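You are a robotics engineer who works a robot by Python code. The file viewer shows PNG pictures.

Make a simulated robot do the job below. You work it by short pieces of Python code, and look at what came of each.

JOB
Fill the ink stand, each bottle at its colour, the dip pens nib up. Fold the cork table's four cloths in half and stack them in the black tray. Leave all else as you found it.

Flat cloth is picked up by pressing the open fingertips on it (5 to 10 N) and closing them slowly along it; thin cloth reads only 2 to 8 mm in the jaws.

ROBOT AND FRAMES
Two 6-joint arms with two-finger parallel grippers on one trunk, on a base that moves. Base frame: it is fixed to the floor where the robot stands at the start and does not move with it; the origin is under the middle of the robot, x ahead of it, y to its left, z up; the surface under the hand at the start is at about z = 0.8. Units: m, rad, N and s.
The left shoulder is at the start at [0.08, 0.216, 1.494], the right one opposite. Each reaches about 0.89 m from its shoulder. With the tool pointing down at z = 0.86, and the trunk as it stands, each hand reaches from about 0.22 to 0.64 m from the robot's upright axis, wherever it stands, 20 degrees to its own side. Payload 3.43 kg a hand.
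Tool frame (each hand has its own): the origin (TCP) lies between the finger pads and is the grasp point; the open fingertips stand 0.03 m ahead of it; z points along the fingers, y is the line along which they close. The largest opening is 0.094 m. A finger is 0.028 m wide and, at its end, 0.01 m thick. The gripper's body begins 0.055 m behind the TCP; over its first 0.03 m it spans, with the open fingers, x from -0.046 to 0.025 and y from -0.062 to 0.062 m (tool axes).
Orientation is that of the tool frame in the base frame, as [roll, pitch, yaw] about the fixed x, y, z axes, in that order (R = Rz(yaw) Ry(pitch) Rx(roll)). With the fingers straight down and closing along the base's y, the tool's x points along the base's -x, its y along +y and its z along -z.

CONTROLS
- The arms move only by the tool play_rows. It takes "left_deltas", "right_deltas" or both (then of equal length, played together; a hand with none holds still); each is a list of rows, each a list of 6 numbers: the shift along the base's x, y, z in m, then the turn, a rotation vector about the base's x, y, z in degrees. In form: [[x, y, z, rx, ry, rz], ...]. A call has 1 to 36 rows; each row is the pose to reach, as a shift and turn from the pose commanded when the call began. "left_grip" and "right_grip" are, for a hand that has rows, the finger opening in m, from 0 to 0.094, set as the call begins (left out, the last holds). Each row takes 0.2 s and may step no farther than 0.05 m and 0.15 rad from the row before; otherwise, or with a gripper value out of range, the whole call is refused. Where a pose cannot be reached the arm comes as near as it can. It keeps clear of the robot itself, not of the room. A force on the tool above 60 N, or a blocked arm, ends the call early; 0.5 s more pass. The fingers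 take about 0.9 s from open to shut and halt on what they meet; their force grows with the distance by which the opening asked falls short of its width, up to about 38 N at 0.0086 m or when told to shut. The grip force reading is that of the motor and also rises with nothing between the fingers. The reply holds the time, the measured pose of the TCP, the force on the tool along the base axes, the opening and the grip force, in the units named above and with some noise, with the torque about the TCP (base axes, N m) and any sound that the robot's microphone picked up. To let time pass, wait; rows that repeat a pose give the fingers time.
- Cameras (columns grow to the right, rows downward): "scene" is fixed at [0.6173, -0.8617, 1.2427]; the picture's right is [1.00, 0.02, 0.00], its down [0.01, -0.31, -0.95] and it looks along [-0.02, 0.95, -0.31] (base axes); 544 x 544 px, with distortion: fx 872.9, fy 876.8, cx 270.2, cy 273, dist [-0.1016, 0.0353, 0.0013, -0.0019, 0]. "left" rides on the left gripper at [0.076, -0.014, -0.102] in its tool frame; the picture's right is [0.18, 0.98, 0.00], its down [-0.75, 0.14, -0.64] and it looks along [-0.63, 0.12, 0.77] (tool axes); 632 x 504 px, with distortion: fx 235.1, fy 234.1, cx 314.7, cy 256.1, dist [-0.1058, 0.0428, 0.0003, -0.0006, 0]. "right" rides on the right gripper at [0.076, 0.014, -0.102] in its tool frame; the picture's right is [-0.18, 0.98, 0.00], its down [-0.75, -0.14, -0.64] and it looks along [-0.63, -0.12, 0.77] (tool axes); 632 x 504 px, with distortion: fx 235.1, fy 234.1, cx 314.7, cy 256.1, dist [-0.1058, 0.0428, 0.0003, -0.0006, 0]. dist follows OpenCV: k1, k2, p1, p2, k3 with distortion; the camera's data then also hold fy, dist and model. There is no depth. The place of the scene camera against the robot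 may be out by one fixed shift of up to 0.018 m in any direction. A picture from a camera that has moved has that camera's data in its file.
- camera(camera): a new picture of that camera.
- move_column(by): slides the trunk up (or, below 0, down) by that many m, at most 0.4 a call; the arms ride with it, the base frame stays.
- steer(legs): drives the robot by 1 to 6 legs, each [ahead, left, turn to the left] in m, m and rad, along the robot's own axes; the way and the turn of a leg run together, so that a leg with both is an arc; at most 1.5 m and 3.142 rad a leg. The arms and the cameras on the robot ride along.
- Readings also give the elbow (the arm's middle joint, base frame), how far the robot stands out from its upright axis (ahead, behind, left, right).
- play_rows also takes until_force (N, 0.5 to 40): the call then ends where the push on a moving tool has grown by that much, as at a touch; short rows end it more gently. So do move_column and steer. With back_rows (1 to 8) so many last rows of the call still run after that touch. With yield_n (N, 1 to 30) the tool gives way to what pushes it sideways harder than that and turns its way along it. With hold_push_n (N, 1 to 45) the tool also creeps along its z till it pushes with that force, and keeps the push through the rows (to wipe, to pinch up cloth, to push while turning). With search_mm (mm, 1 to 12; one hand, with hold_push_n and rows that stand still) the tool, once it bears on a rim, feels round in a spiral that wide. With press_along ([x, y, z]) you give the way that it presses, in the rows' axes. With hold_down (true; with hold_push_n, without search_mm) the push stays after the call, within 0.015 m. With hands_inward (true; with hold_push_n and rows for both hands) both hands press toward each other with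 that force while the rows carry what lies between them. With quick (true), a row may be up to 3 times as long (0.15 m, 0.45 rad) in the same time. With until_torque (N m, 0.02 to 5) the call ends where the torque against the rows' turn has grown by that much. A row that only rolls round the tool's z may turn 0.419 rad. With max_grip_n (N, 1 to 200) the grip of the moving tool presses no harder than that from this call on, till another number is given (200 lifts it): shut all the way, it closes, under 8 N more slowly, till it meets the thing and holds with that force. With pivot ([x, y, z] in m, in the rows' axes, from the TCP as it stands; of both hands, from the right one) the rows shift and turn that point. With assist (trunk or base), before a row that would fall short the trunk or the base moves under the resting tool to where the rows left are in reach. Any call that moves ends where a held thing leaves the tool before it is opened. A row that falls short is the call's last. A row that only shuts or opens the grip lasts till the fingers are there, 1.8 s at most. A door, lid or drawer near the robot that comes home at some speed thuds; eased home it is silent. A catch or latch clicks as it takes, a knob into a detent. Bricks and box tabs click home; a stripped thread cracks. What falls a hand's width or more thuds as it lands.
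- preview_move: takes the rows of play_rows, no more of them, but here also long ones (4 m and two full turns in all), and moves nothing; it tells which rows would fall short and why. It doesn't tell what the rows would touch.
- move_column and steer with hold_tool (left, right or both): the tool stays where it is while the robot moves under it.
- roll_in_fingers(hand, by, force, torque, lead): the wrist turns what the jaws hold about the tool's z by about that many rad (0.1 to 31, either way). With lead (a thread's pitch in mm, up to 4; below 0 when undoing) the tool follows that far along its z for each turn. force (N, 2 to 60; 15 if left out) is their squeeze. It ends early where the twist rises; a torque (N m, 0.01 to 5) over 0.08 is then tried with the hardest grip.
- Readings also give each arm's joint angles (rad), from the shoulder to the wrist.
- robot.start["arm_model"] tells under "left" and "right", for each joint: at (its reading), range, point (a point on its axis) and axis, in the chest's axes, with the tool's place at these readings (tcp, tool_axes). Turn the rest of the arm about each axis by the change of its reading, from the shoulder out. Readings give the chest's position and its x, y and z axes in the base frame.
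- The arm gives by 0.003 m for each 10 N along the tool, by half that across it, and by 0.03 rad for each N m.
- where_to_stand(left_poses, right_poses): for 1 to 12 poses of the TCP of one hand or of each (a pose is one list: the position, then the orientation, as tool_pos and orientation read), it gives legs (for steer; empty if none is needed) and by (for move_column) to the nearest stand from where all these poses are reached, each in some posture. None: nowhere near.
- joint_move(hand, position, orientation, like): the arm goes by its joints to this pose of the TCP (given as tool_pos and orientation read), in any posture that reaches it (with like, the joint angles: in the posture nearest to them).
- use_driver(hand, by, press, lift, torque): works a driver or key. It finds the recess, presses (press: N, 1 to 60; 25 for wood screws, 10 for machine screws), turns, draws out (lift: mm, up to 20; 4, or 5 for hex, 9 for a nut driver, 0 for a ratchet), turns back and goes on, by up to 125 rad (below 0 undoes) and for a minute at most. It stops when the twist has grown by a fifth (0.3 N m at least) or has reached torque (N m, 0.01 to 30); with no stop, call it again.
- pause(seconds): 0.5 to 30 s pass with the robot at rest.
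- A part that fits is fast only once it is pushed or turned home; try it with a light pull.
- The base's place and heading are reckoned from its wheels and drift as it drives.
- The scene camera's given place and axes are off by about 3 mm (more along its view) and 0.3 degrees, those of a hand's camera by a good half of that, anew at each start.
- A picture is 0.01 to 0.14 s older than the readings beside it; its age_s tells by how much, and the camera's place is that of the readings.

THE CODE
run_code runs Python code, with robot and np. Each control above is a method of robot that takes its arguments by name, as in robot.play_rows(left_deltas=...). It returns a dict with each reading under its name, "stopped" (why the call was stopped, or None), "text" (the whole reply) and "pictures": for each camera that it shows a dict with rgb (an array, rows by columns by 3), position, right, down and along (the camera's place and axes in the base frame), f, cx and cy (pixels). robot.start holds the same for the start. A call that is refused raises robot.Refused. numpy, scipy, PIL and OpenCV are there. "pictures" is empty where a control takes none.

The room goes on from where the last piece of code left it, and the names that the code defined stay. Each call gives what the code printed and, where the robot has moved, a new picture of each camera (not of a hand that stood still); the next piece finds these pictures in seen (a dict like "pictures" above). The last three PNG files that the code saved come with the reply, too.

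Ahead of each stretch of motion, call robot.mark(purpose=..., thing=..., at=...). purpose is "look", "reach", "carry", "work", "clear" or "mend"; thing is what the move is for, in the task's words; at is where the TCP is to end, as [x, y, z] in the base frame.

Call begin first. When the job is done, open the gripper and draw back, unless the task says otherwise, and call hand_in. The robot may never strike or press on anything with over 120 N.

Request:
begin()

```text
The code runs in /workdir/runs/start0.
t: 0.0
left_tool_pos: [0.4597, 0.3674, 1.0401]
left_orientation: [-3.142, 0.0, -3.142]
left_wrist_force: [0.0, 0.0, 0.0]
left_wrist_torque: [0.0, 0.0, 0.0]
left_finger_gap: 0.094
left_gripper_force: 0.0
left_joint angles: [0.38, 0.192, 0.0, 1.815, 0.0, -2.005, -0.38]
left_elbow: [0.178, 0.255, 1.145]
right_tool_pos: [0.4486, -0.1057, 1.0188]
right_orientation: [3.142, 0.0, -3.141]
right_wrist_force: [0.0, 0.0, 0.0]
right_wrist_torque: [0.0, 0.0, 0.0]
right_finger_gap: 0.094
right_gripper_force: 0.0
right_joint angles: [-0.29, 0.11, 0.0, 1.85, 0.0, -1.96, 0.29]
right_elbow: [0.153, -0.194, 1.138]
trunk travel left (down, up): [-0.825, 0.015]
robot x, y, heading: [-0.0015, 0.0006, 0.0]
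stands out: [0.51, 0.33, 0.43, 0.3]
chest position: [0.0003, 0.0001, 1.4937]
chest axes: [[1.0, 0.0, -0.0002], [0.0, 1.0, -0.0001], [0.0002, 0.0001, 1.0]]
at 0 s; pictures: scene, right, left
```

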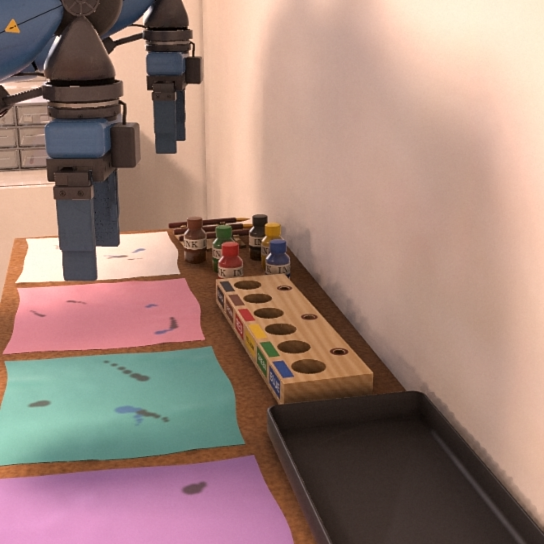

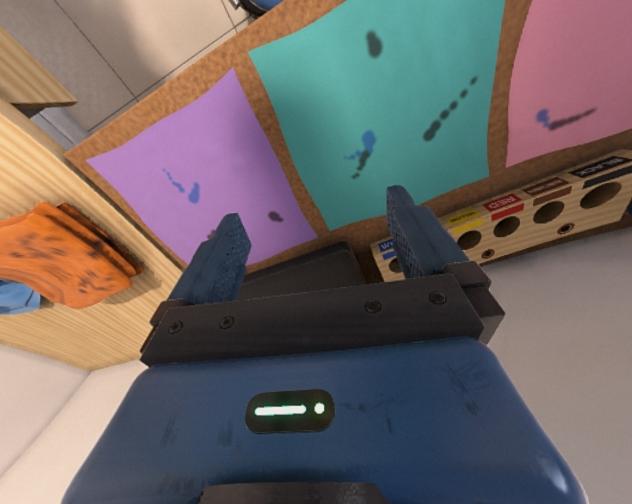

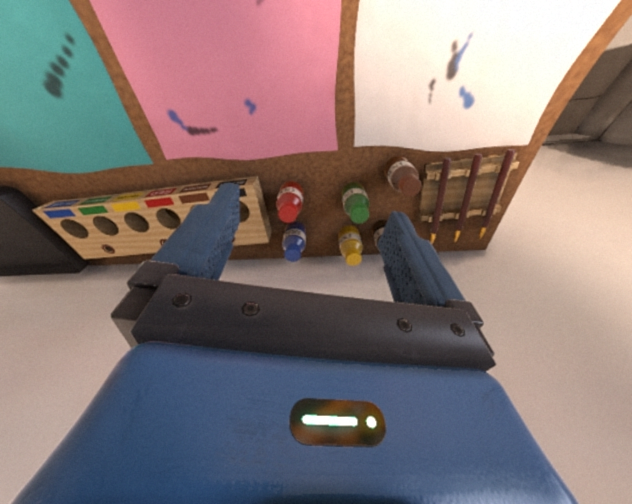

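```python
import numpy as np, cv2, json
from PIL import Image
st=robot.start
for k,v in st.items():
    if k=='pictures':
        for c,p in v.items():
            print(c,{kk:(vv if kk!='rgb' else vv.shape) for kk,vv in p.items()})
    else: print(k,':',v)
def up(img,name,box=None,s=3):
    if box: img=img[box[1]:box[3],box[0]:box[2]]
    im=cv2.resize(np.ascontiguousarray(img),None,fx=s,fy=s,interpolation=cv2.INTER_CUBIC)
    Image.fromarray(im).save(name)
P0=st['pictures']
up(P0['scene']['rgb'],'s.png',(150,190,430,430),4)
up(P0['left']['rgb'],'l.png',(230,120,560,300),4)
up(P0['right']['rgb'],'r.png',(330,120,632,300),4)
```

```text
stopped : None
text : t: 0.0
left_tool_pos: [0.4597, 0.3674, 1.0401]
left_orientation: [-3.142, 0.0, -3.142]
left_wrist_force: [0.0, 0.0, 0.0]
left_wrist_torque: [0.0, 0.0, 0.0]
left_finger_gap: 0.094
left_gripper_force: 0.0
left_joint angles: [0.38, 0.192, 0.0, 1.815, 0.0, -2.005, -0.38]
left_elbow: [0.178, 0.255, 1.145]
right_tool_pos: [0.4486, -0.1057, 1.0188]
right_orientation: [3.142, 0.0, -3.141]
right_wrist_force: [0.0, 0.0, 0.0]
right_wrist_torque: [0.0, 0.0, 0.0]
right_finger_gap: 0.094
right_gripper_force: 0.0
right_joint angles: [-0.29, 0.11, 0.0, 1.85, 0.0, -1.96, 0.29]
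right_elbow: [0.153, -0.194, 1.138]
trunk travel left (down, up): [-0.825, 0.015]
robot x, y, heading: [-0.0015, 0.0006, 0.0]
stands out: [0.51, 0.33, 0.43, 0.3]
chest position: [0.0003, 0.0001, 1.4937]
chest axes: [[1.0, 0.0, -0.0002], [0.0, 1.0, -0.0001], [0.0002, 0.0001, 1.0]]
t : 0.0
left_tool_pos : [0.4597, 0.3674, 1.0401]
left_orientation : [-3.142, 0.0, -3.142]
left_wrist_force : [0.0, 0.0, 0.0]
left_wrist_torque : [0.0, 0.0, 0.0]
left_finger_gap : 0.094
left_gripper_force : 0.0
left_joint angles : [0.38, 0.192, 0.0, 1.815, 0.0, -2.005, -0.38]
left_elbow : [0.178, 0.255, 1.145]
right_tool_pos : [0.4486, -0.1057, 1.0188]
right_orientation : [3.142, 0.0, -3.141]
right_wrist_force : [0.0, 0.0, 0.0]
right_wrist_torque : [0.0, 0.0, 0.0]
right_finger_gap : 0.094
right_gripper_force : 0.0
right_joint angles : [-0.29, 0.11, 0.0, 1.85, 0.0, -1.96, 0.29]
right_elbow : [0.153, -0.194, 1.138]
trunk travel left (down, up) : [-0.825, 0.015]
robot x, y, heading : [-0.0015, 0.0006, 0.0]
stands out : [0.51, 0.33, 0.43, 0.3]
chest position : [0.0003, 0.0001, 1.4937]
chest axes : [[1.0, 0.0, -0.0002], [0.0, 1.0, -0.0001], [0.0002, 0.0001, 1.0]]
scene {'position': array([ 0.6173, -0.8617,  1.2427]), 'right': array([0.9998, 0.0202, 0.    ]), 'down': array([ 0.0063, -0.3119, -0.9501]), 'along': array([-0.0192,  0.9499, -0.3119]), 'f': 872.9, 'cx': 270.2, 'cy': 273.0, 'fy': 876.8, 'dist': array([-0.1016,  0.0353,  0.0013, -0.0019,  0.    ]), 'model': 'radial', 'age_s': 0.055, 'rgb': (544, 544, 3)}
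right {'position': array([ 0.3726, -0.0911,  1.1215]), 'right': array([ 0.184 ,  0.983 , -0.0017]), 'down': array([ 0.7539, -0.14  ,  0.642 ]), 'along': array([ 0.6308, -0.1195, -0.7667]), 'f': 235.1, 'cx': 314.7, 'cy': 256.1, 'fy': 234.1, 'dist': array([-0.1058,  0.0428,  0.0003, -0.0006,  0.    ]), 'model': 'radial', 'age_s': 0.032, 'rgb': (504, 632, 3)}
left {'position': array([0.384 , 0.3539, 1.1427]), 'right': array([-0.1846,  0.9828, -0.0021]), 'down': array([0.7543, 0.143 , 0.6408]), 'along': array([ 0.6301,  0.1166, -0.7677]), 'f': 235.1, 'cx': 314.7, 'cy': 256.1, 'fy': 234.1, 'dist': array([-0.1058,  0.0428,  0.0003, -0.0006,  0.    ]), 'model': 'radial', 'age_s': 0.039, 'rgb': (504, 632, 3)}
arm_model : {'left': {'at': [0.38066, 0.19129, 0.0, 1.81444, 0.00052, -2.00608, -0.38031], 'range': [[-1.8675, 1.8675], [-1.15192, 2.16421], [0.0, 0.0], [0.03491, 2.56563], [-2.86234, 2.86234], [-2.00713, 2.00713], [-3.00197, 3.00197]], 'point': [[0.0797, 0.2155, 0.1021], [0.0797, 0.2156, 0.0002], [0.0989, 0.2232, -0.1065], [0.1775, 0.2547, -0.3485], [0.2775, 0.2947, -0.3393], [0.4593, 0.3674, -0.2483], [0.4593, 0.3674, -0.3183]], 'axis': [[-0.0002, -0.0001, 1.0], [0.3715, -0.9284, 0.0], [0.0, 0.0, 0.0], [0.3715, -0.9284, 0.0], [-0.8419, -0.3369, -0.4215], [0.3713, -0.9285, 0.0005], [0.0001, 0.0005, 1.0]], 'slides': [False, False, False, False, False, False, False], 'tcp': [0.4593, 0.3673, -0.4533], 'tool_axes': [[-1.0, -0.0001, 0.0001], [-0.0001, 1.0, -0.0005], [-0.0001, -0.0005, -1.0]]}, 'right': {'at': [-0.29007, 0.10978, 0.0, 1.8504, -0.00017, -1.95966, 0.29025], 'range': [[-1.8675, 1.8675], [-1.15192, 2.16421], [0.0, 0.0], [0.03491, 2.56563], [-2.86234, 2.86234], [-2.00713, 2.00713], [-3.00197, 3.00197]], 'point': [[0.0797, -0.2157, 0.1021], [0.0797, -0.2157, 0.0002],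 [0.0911, -0.2123, -0.1079], [0.1531, -0.1938, -0.356], [0.2566, -0.1629, -0.3516], [0.448, -0.1058, -0.2696], [0.4481, -0.1058, -0.3396]], 'axis': [[0.0002, 0.0001, -1.0], [0.286, -0.9582, 0.0], [0.0, 0.0, 0.0], [0.286, -0.9582, 0.0], [0.8864, 0.2646, 0.3799], [0.2859, -0.9582, 0.0002], [0.0007, 0.0001, -1.0]], 'slides': [False, False, False, False, False, False, False], 'tcp': [0.4482, -0.1058, -0.4746], 'tool_axes': [[-1.0, 0.0002, -0.0007], [0.0002, 1.0, 0.0001], [0.0007, 0.0001, -1.0]]}}
at 0 s; pictures: s.png, l.png, r.png
```

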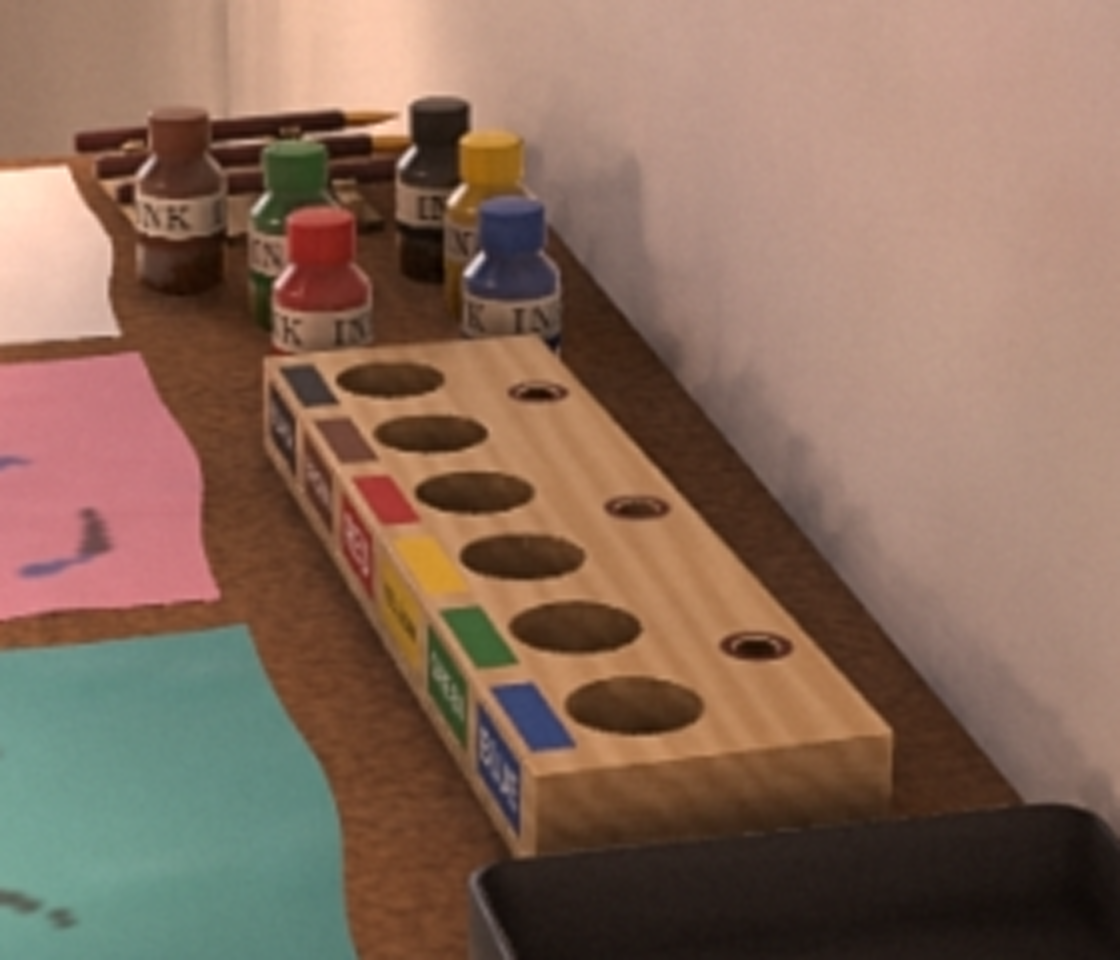

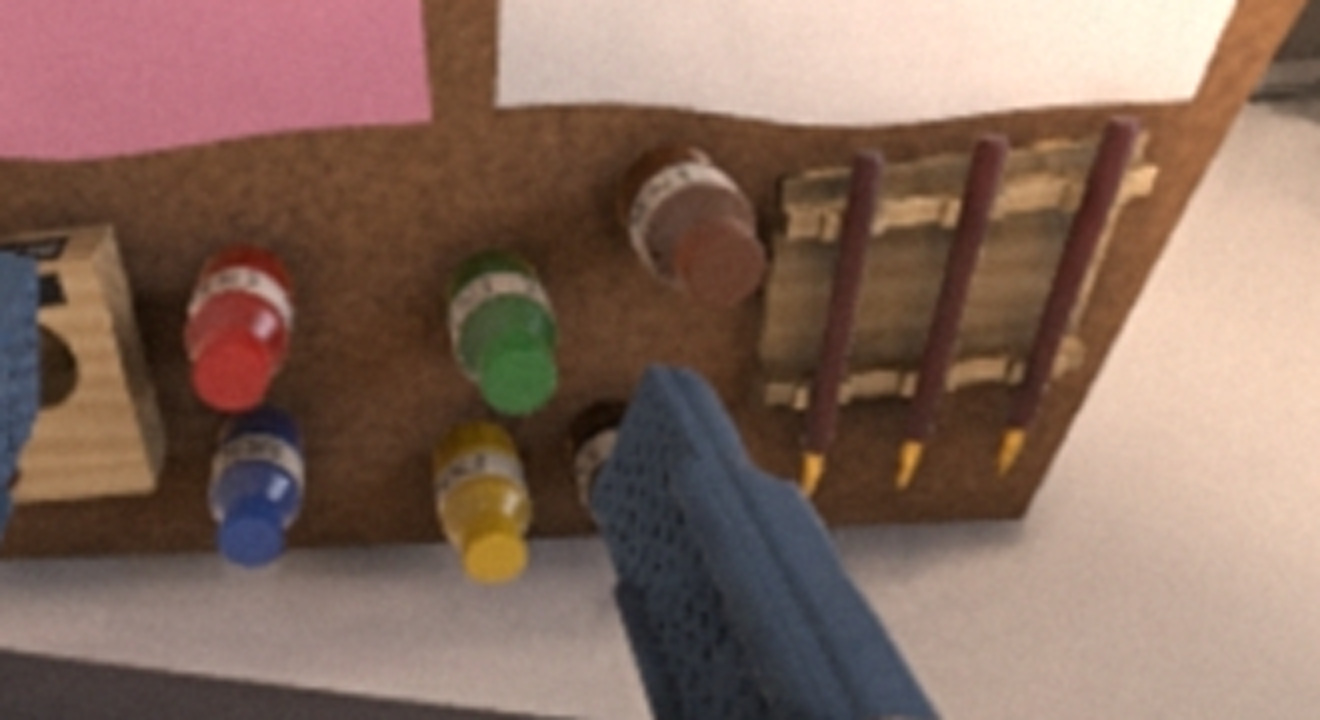

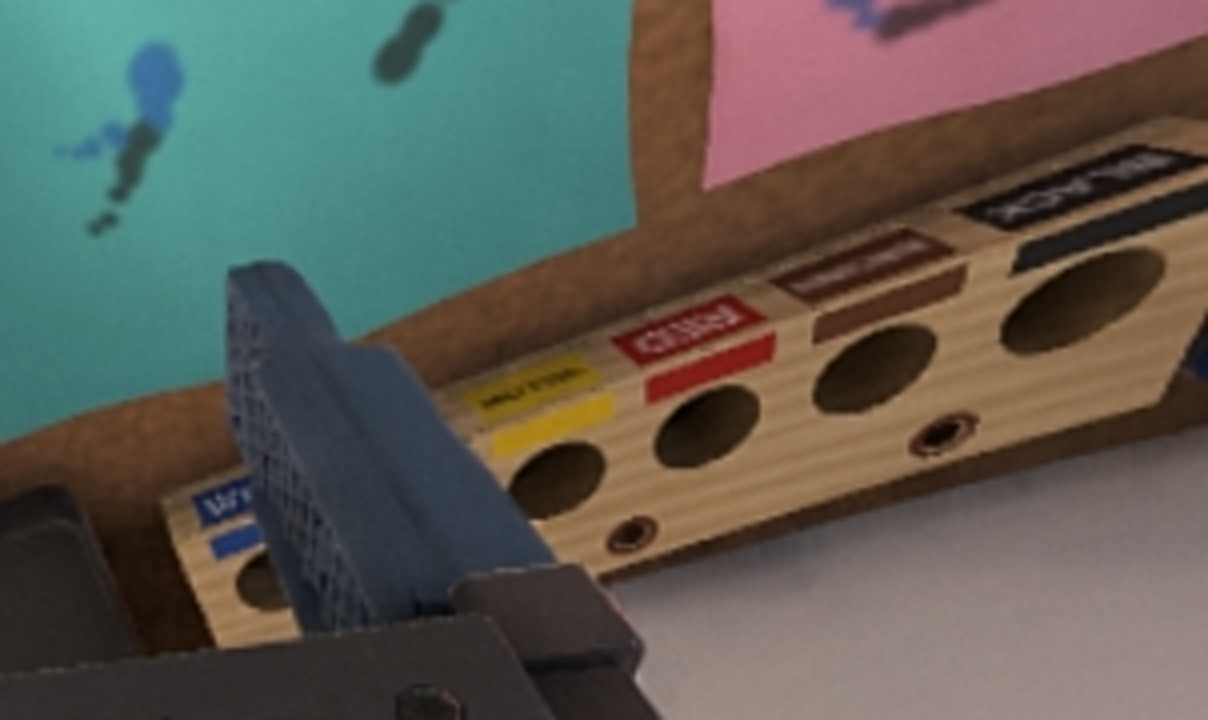

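```python
from scipy.spatial.transform import Rotation as Rot
def Kof(p): return np.array([[p['f'],0,p['cx']],[0,p['fy'],p['cy']],[0,0,1.]])
def Rof(p):
    M=np.array([p['right'],p['down'],p['along']],float)
    U,_,Vt=np.linalg.svd(M); return U@Vt
def ray(p,u,v):
    n=cv2.undistortPointsIter(np.array([[[u,v]]],float),Kof(p),np.array(p['dist'],float),None,None,(3,100,1e-10))[0,0]
    d=Rof(p).T@np.array([n[0],n[1],1.]); return np.array(p['position'],float),d/np.linalg.norm(d)
def onz(p,u,v,z):
    o,d=ray(p,u,v); return o+d*(z-o[2])/d[2]
def proj(p,X):
    X=np.asarray(X,float); c=(X-np.array(p['position']))@Rof(p).T
    x=c[...,0]/c[...,2]; y=c[...,1]/c[...,2]; k1,k2,p1,p2,k3=p['dist']
    r2=x*x+y*y; f=1+k1*r2+k2*r2**2+k3*r2**3
    xd=x*f+2*p1*x*y+p2*(r2+2*x*x); yd=y*f+p1*(r2+2*y*y)+2*p2*x*y
    out=np.stack([p['f']*xd+p['cx'],p['fy']*yd+p['cy']],-1)
    out[c[...,2]<=0.01]=-1e4
    return out
def tri(obs):
    A=np.zeros((3,3));b=np.zeros(3);rs=[]
    for p,u,v in obs:
        o,d=ray(p,u,v); M=np.eye(3)-np.outer(d,d); A+=M;b+=M@o; rs.append((o,M))
    X=np.linalg.solve(A,b); return X,[float(np.linalg.norm(M@(X-o))) for o,M in rs]
def ortho(p,z,xr,yr,res=0.001,name=None,grid=0.05):
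    # image: up=+x, left=+y
    xs=np.arange(xr[1],xr[0],-res); ys=np.arange(yr[1],yr[0],-res)
    Y,X=np.meshgrid(ys,xs); uv=proj(p,np.stack([X,Y,np.full_like(X,z)],-1)).astype(np.float32)
    im=cv2.remap(np.ascontiguousarray(p['rgb']),uv[...,0],uv[...,1],cv2.INTER_CUBIC)
    if grid:
        im=im.copy()
        for x in np.arange(np.ceil(xr[0]/grid)*grid,xr[1],grid):
            r=int(round((xr[1]-x)/res)); ov=im.copy(); cv2.line(ov,(0,r),(im.shape[1],r),(255,255,0),1); im=cv2.addWeighted(ov,.35,im,.65,0); cv2.putText(im,'%.3f'%x if grid<0.01 else '%.2f'%x,(2,r-2),0,0.4,(0,255,255),1)
        for y in np.arange(np.ceil(yr[0]/grid)*grid,yr[1],grid):
            c=int(round((yr[1]-y)/res)); ov=im.copy(); cv2.line(ov,(c,0),(c,im.shape[0]),(255,255,0),1); im=cv2.addWeighted(ov,.35,im,.65,0); cv2.putText(im,'%.2f'%y,(c+2,12),0,0.4,(0,255,255),1)
    if name: Image.fromarray(im).save(name)
    return im
def shot(cam,n=4):
    ps=[robot.camera(camera=cam)['pictures'][cam] for i in range(n)]
    p=dict(ps[-1]); p['rgb']=np.clip(np.mean([q['rgb'].astype(float) for q in ps],0)+.5,0,255).astype(np.uint8)
    for k in ('position','right','down','along'): p[k]=np.mean([np.array(q[k],float) for q in ps],0)
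    return p
def upg(p,name,box,s=4,step=10,gain=1.0):
    img=p['rgb'][box[1]:box[3],box[0]:box[2]]
    img=np.clip(255*(img/255.)**(1/gain),0,255).astype(np.uint8)
    im=cv2.resize(np.ascontiguousarray(img),None,fx=s,fy=s,interpolation=cv2.INTER_CUBIC)
    for u in range(-(-box[0]//step)*step,box[2],step):
        c=int((u-box[0]+.5)*s); cv2.line(im,(c,0),(c,6),(0,255,255),1); 
        if u%(2*step)==0: cv2.putText(im,str(u),(c-12,18),0,0.4,(0,255,255),1)
    for v in range(-(-box[1]//step)*step,box[3],step):
        r=int((v-box[1]+.5)*s); cv2.line(im,(0,r),(6,r),(0,255,255),1)
        if v%(2*step)==0: cv2.putText(im,str(v),(8,r+4),0,0.4,(0,255,255),1)
    Image.fromarray(im).save(name)
np.set_printoptions(precision=4,suppress=True,linewidth=160)
S0=shot('scene',6);L0=shot('left',6);R0=shot('right',6)
ortho(S0,0.8,(0.2,0.85),(-0.6,0.75),0.001,'s.png')
ortho(L0,0.8,(0.2,0.85),(-0.6,0.75),0.001,'l.png')
ortho(R0,0.8,(0.2,0.85),(-0.6,0.75),0.001,'r.png')
```

```text
at 0 s; pictures: s.png, l.png, r.png
```

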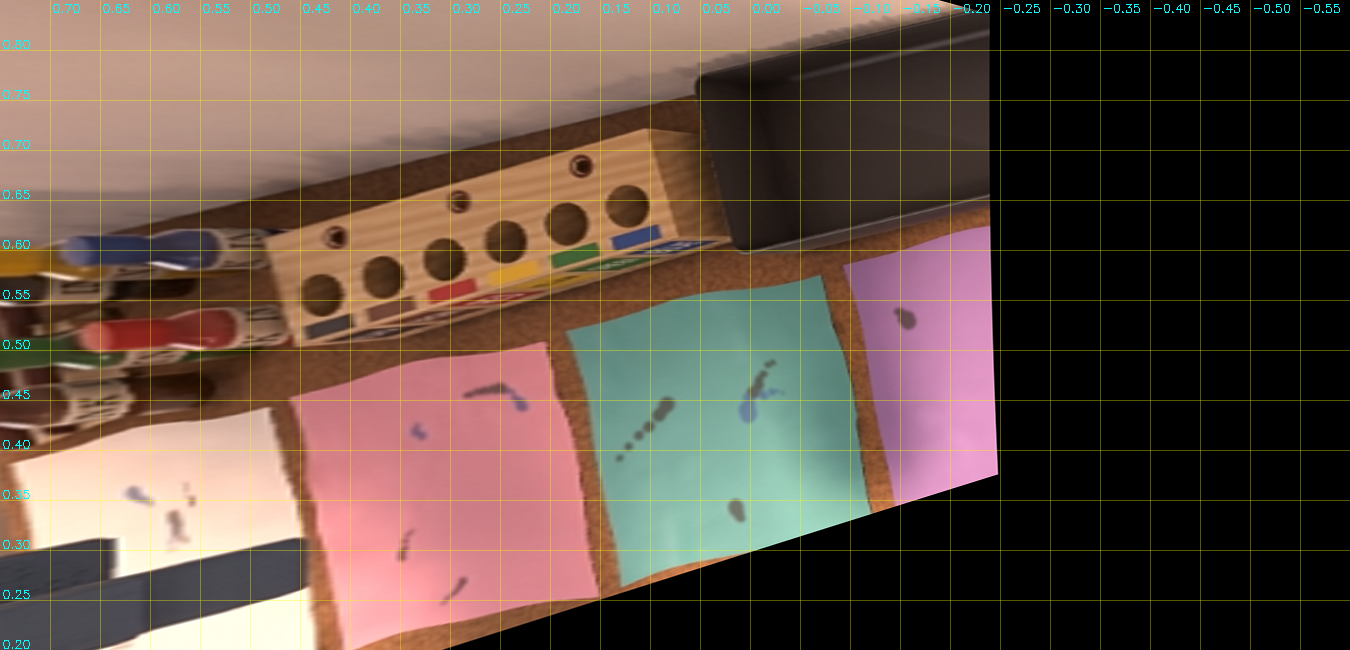

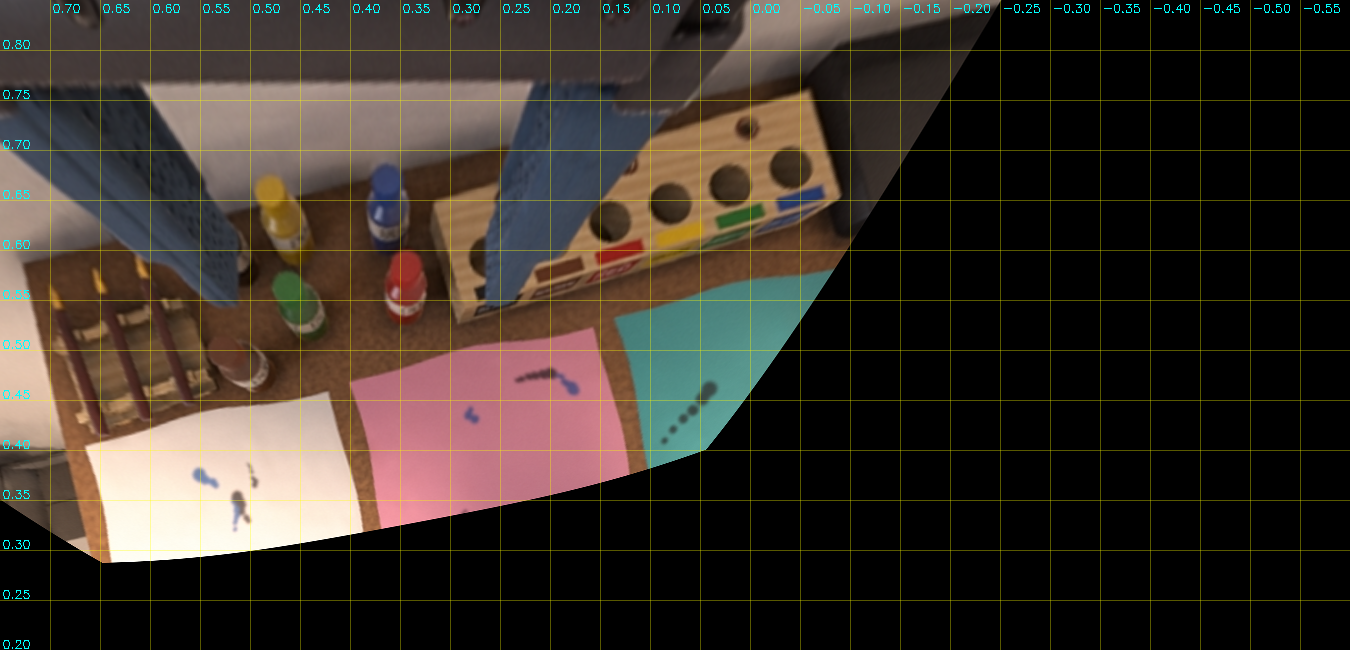

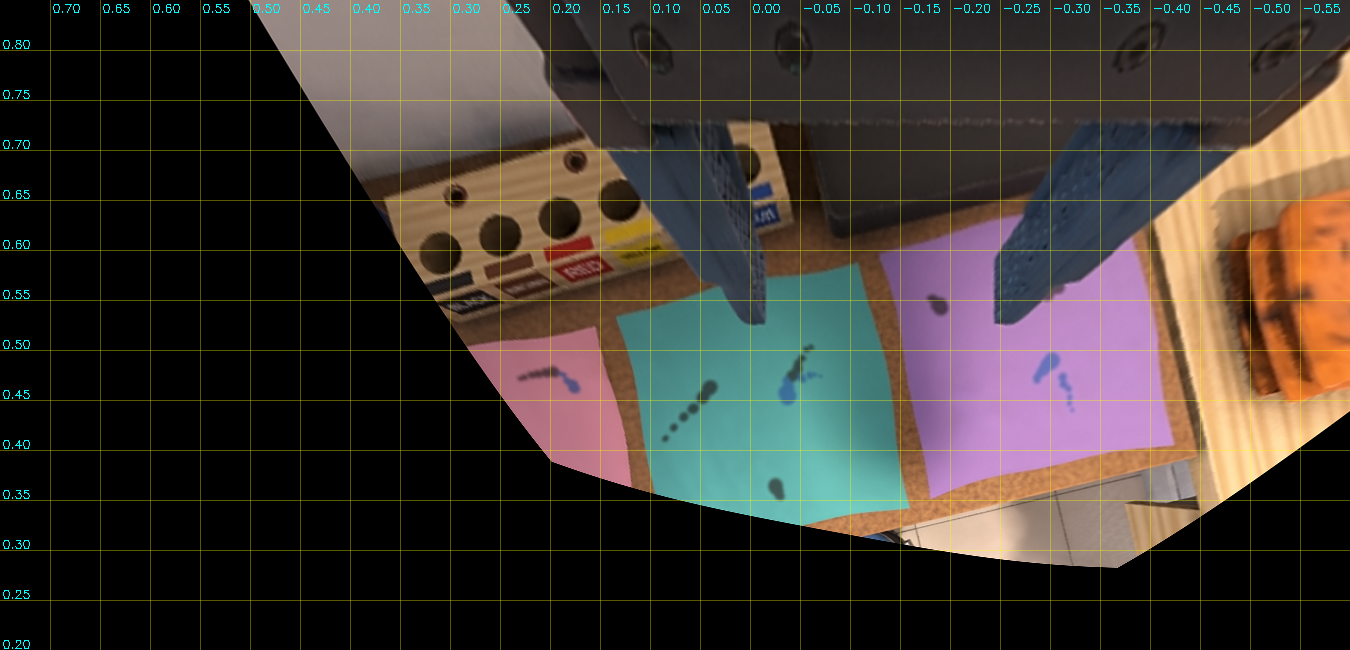

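```python
upg(S0,'s.png',(0,200,300,480),4)
upg(L0,'l.png',(0,0,320,290),4)
upg(R0,'r.png',(320,0,632,290),4)
```

```text
at 0 s; pictures: s.png, l.png, r.png
```

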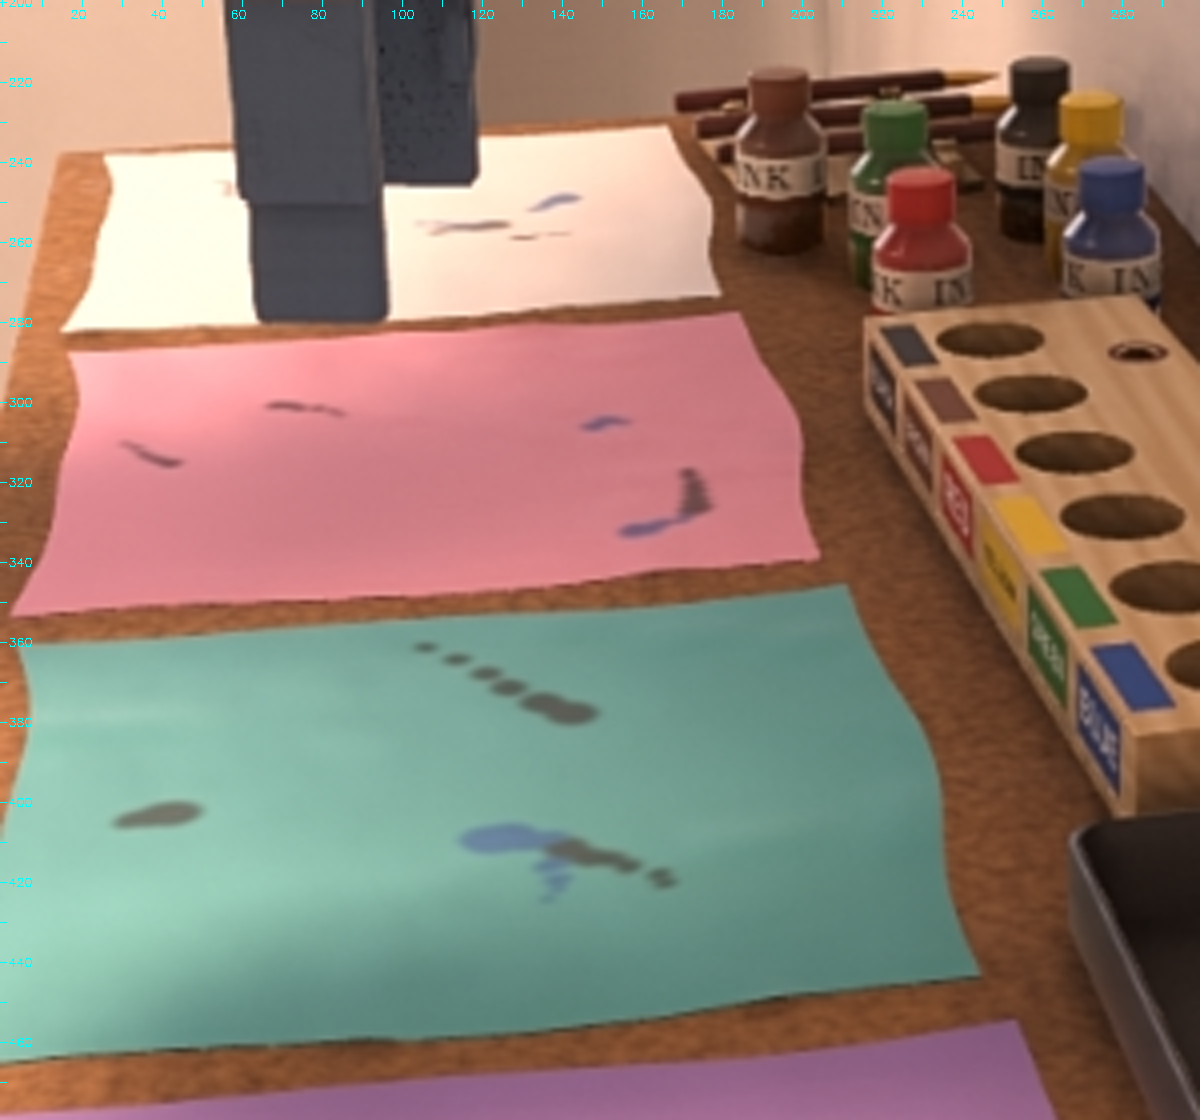

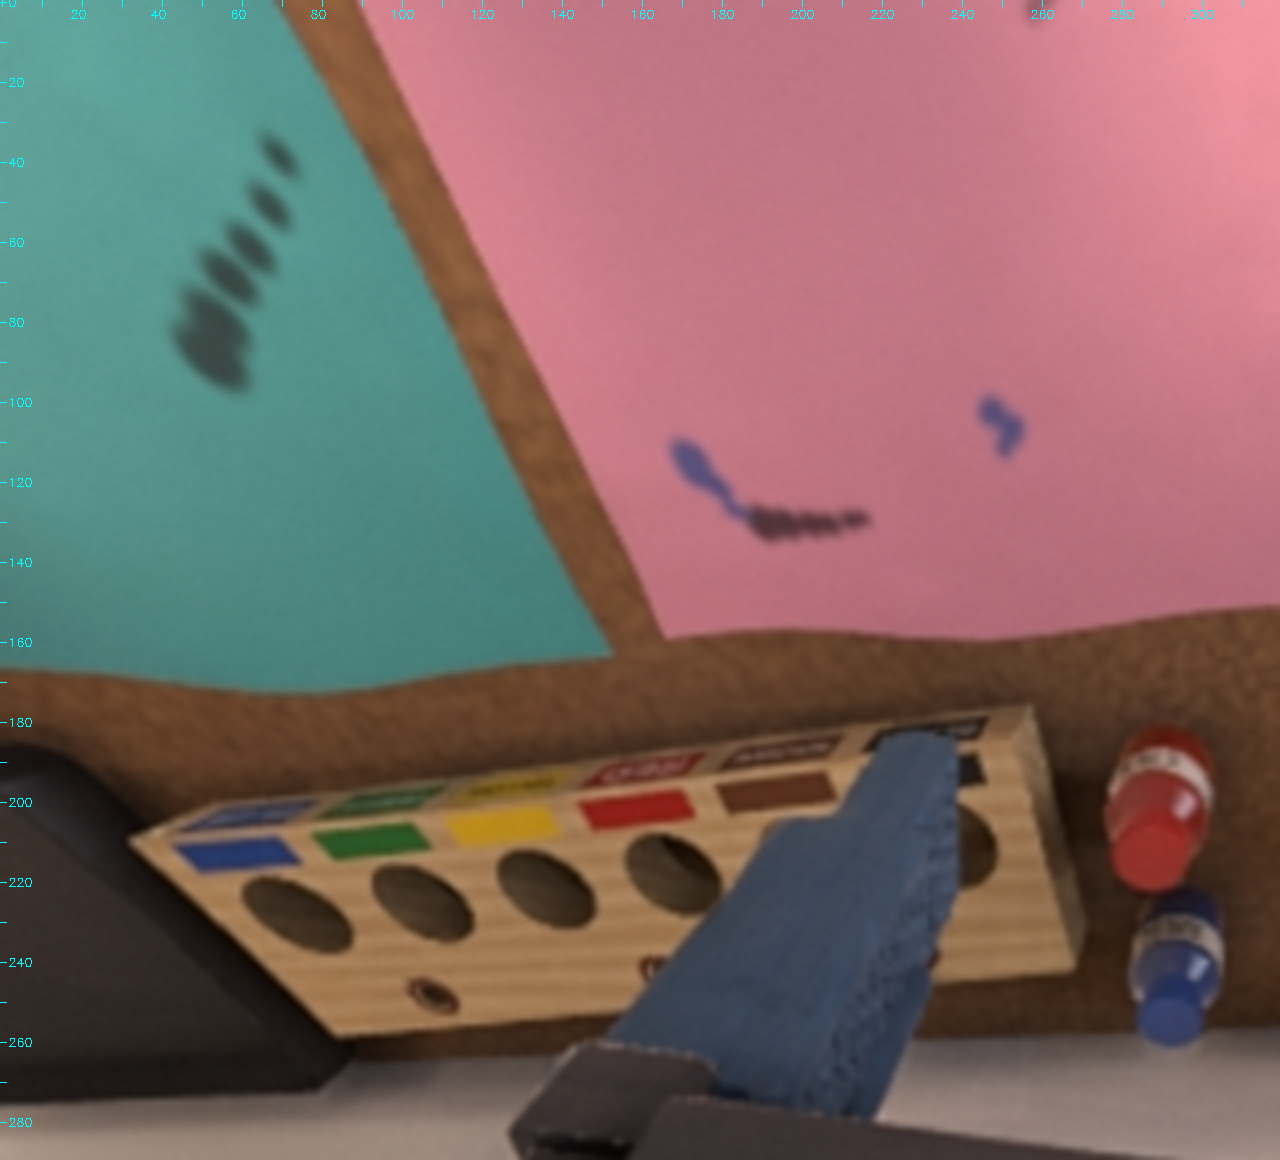

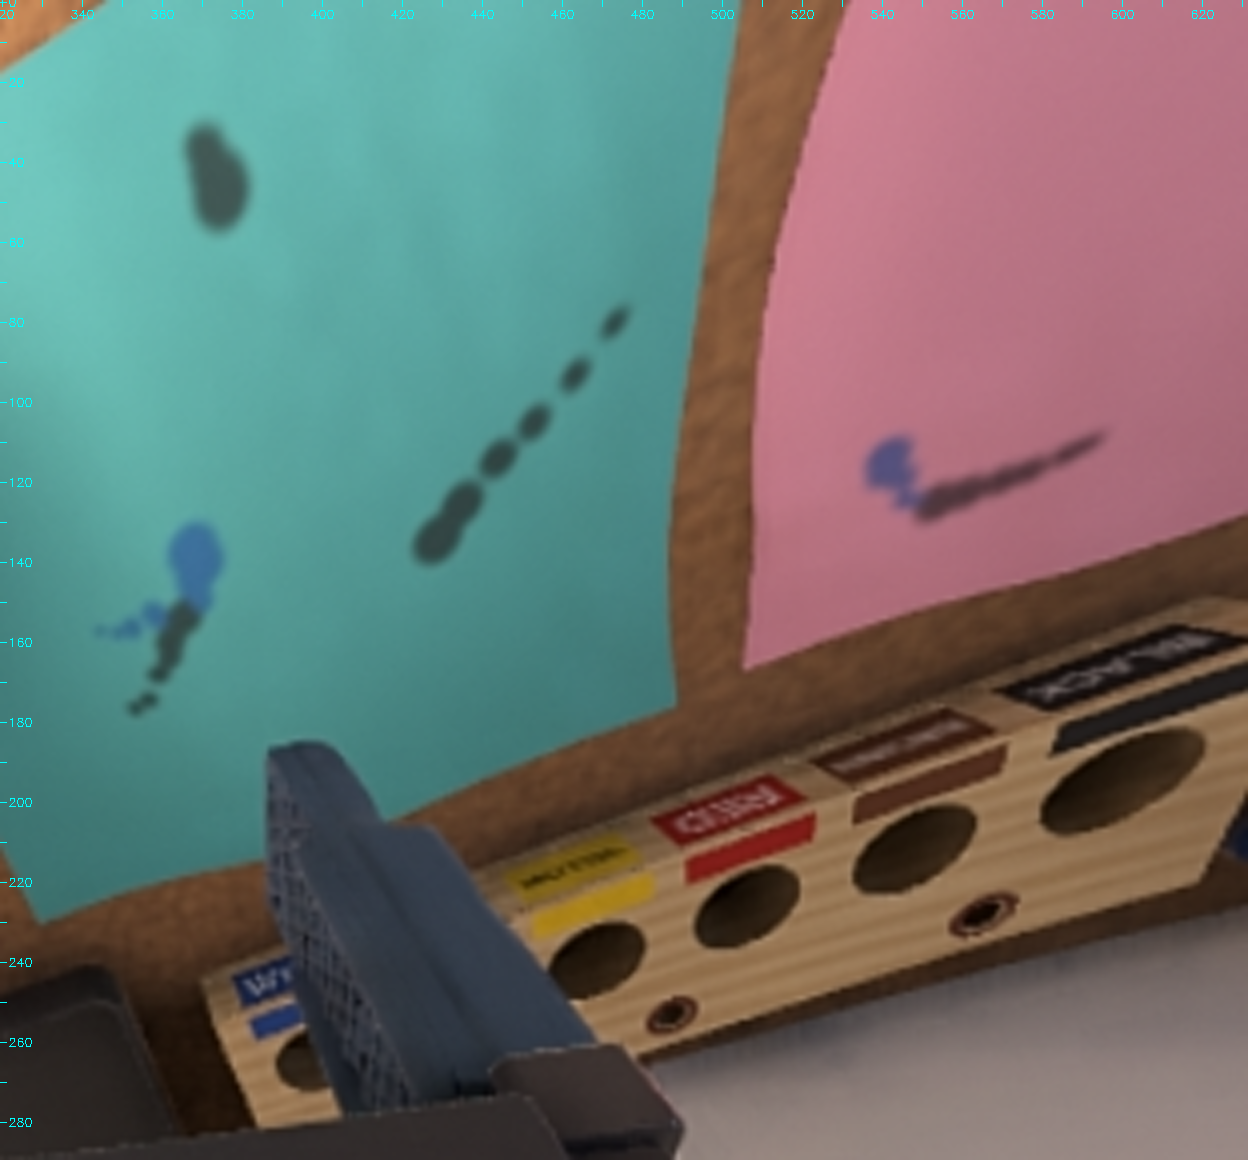

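```python
upg(S0,'s.png',(160,200,400,420),5)
upg(L0,'l.png',(320,100,560,280),5)
upg(R0,'r.png',(40,0,380,320),4,gain=1.3)
```

```text
at 0 s; pictures: s.png, l.png, r.png
```

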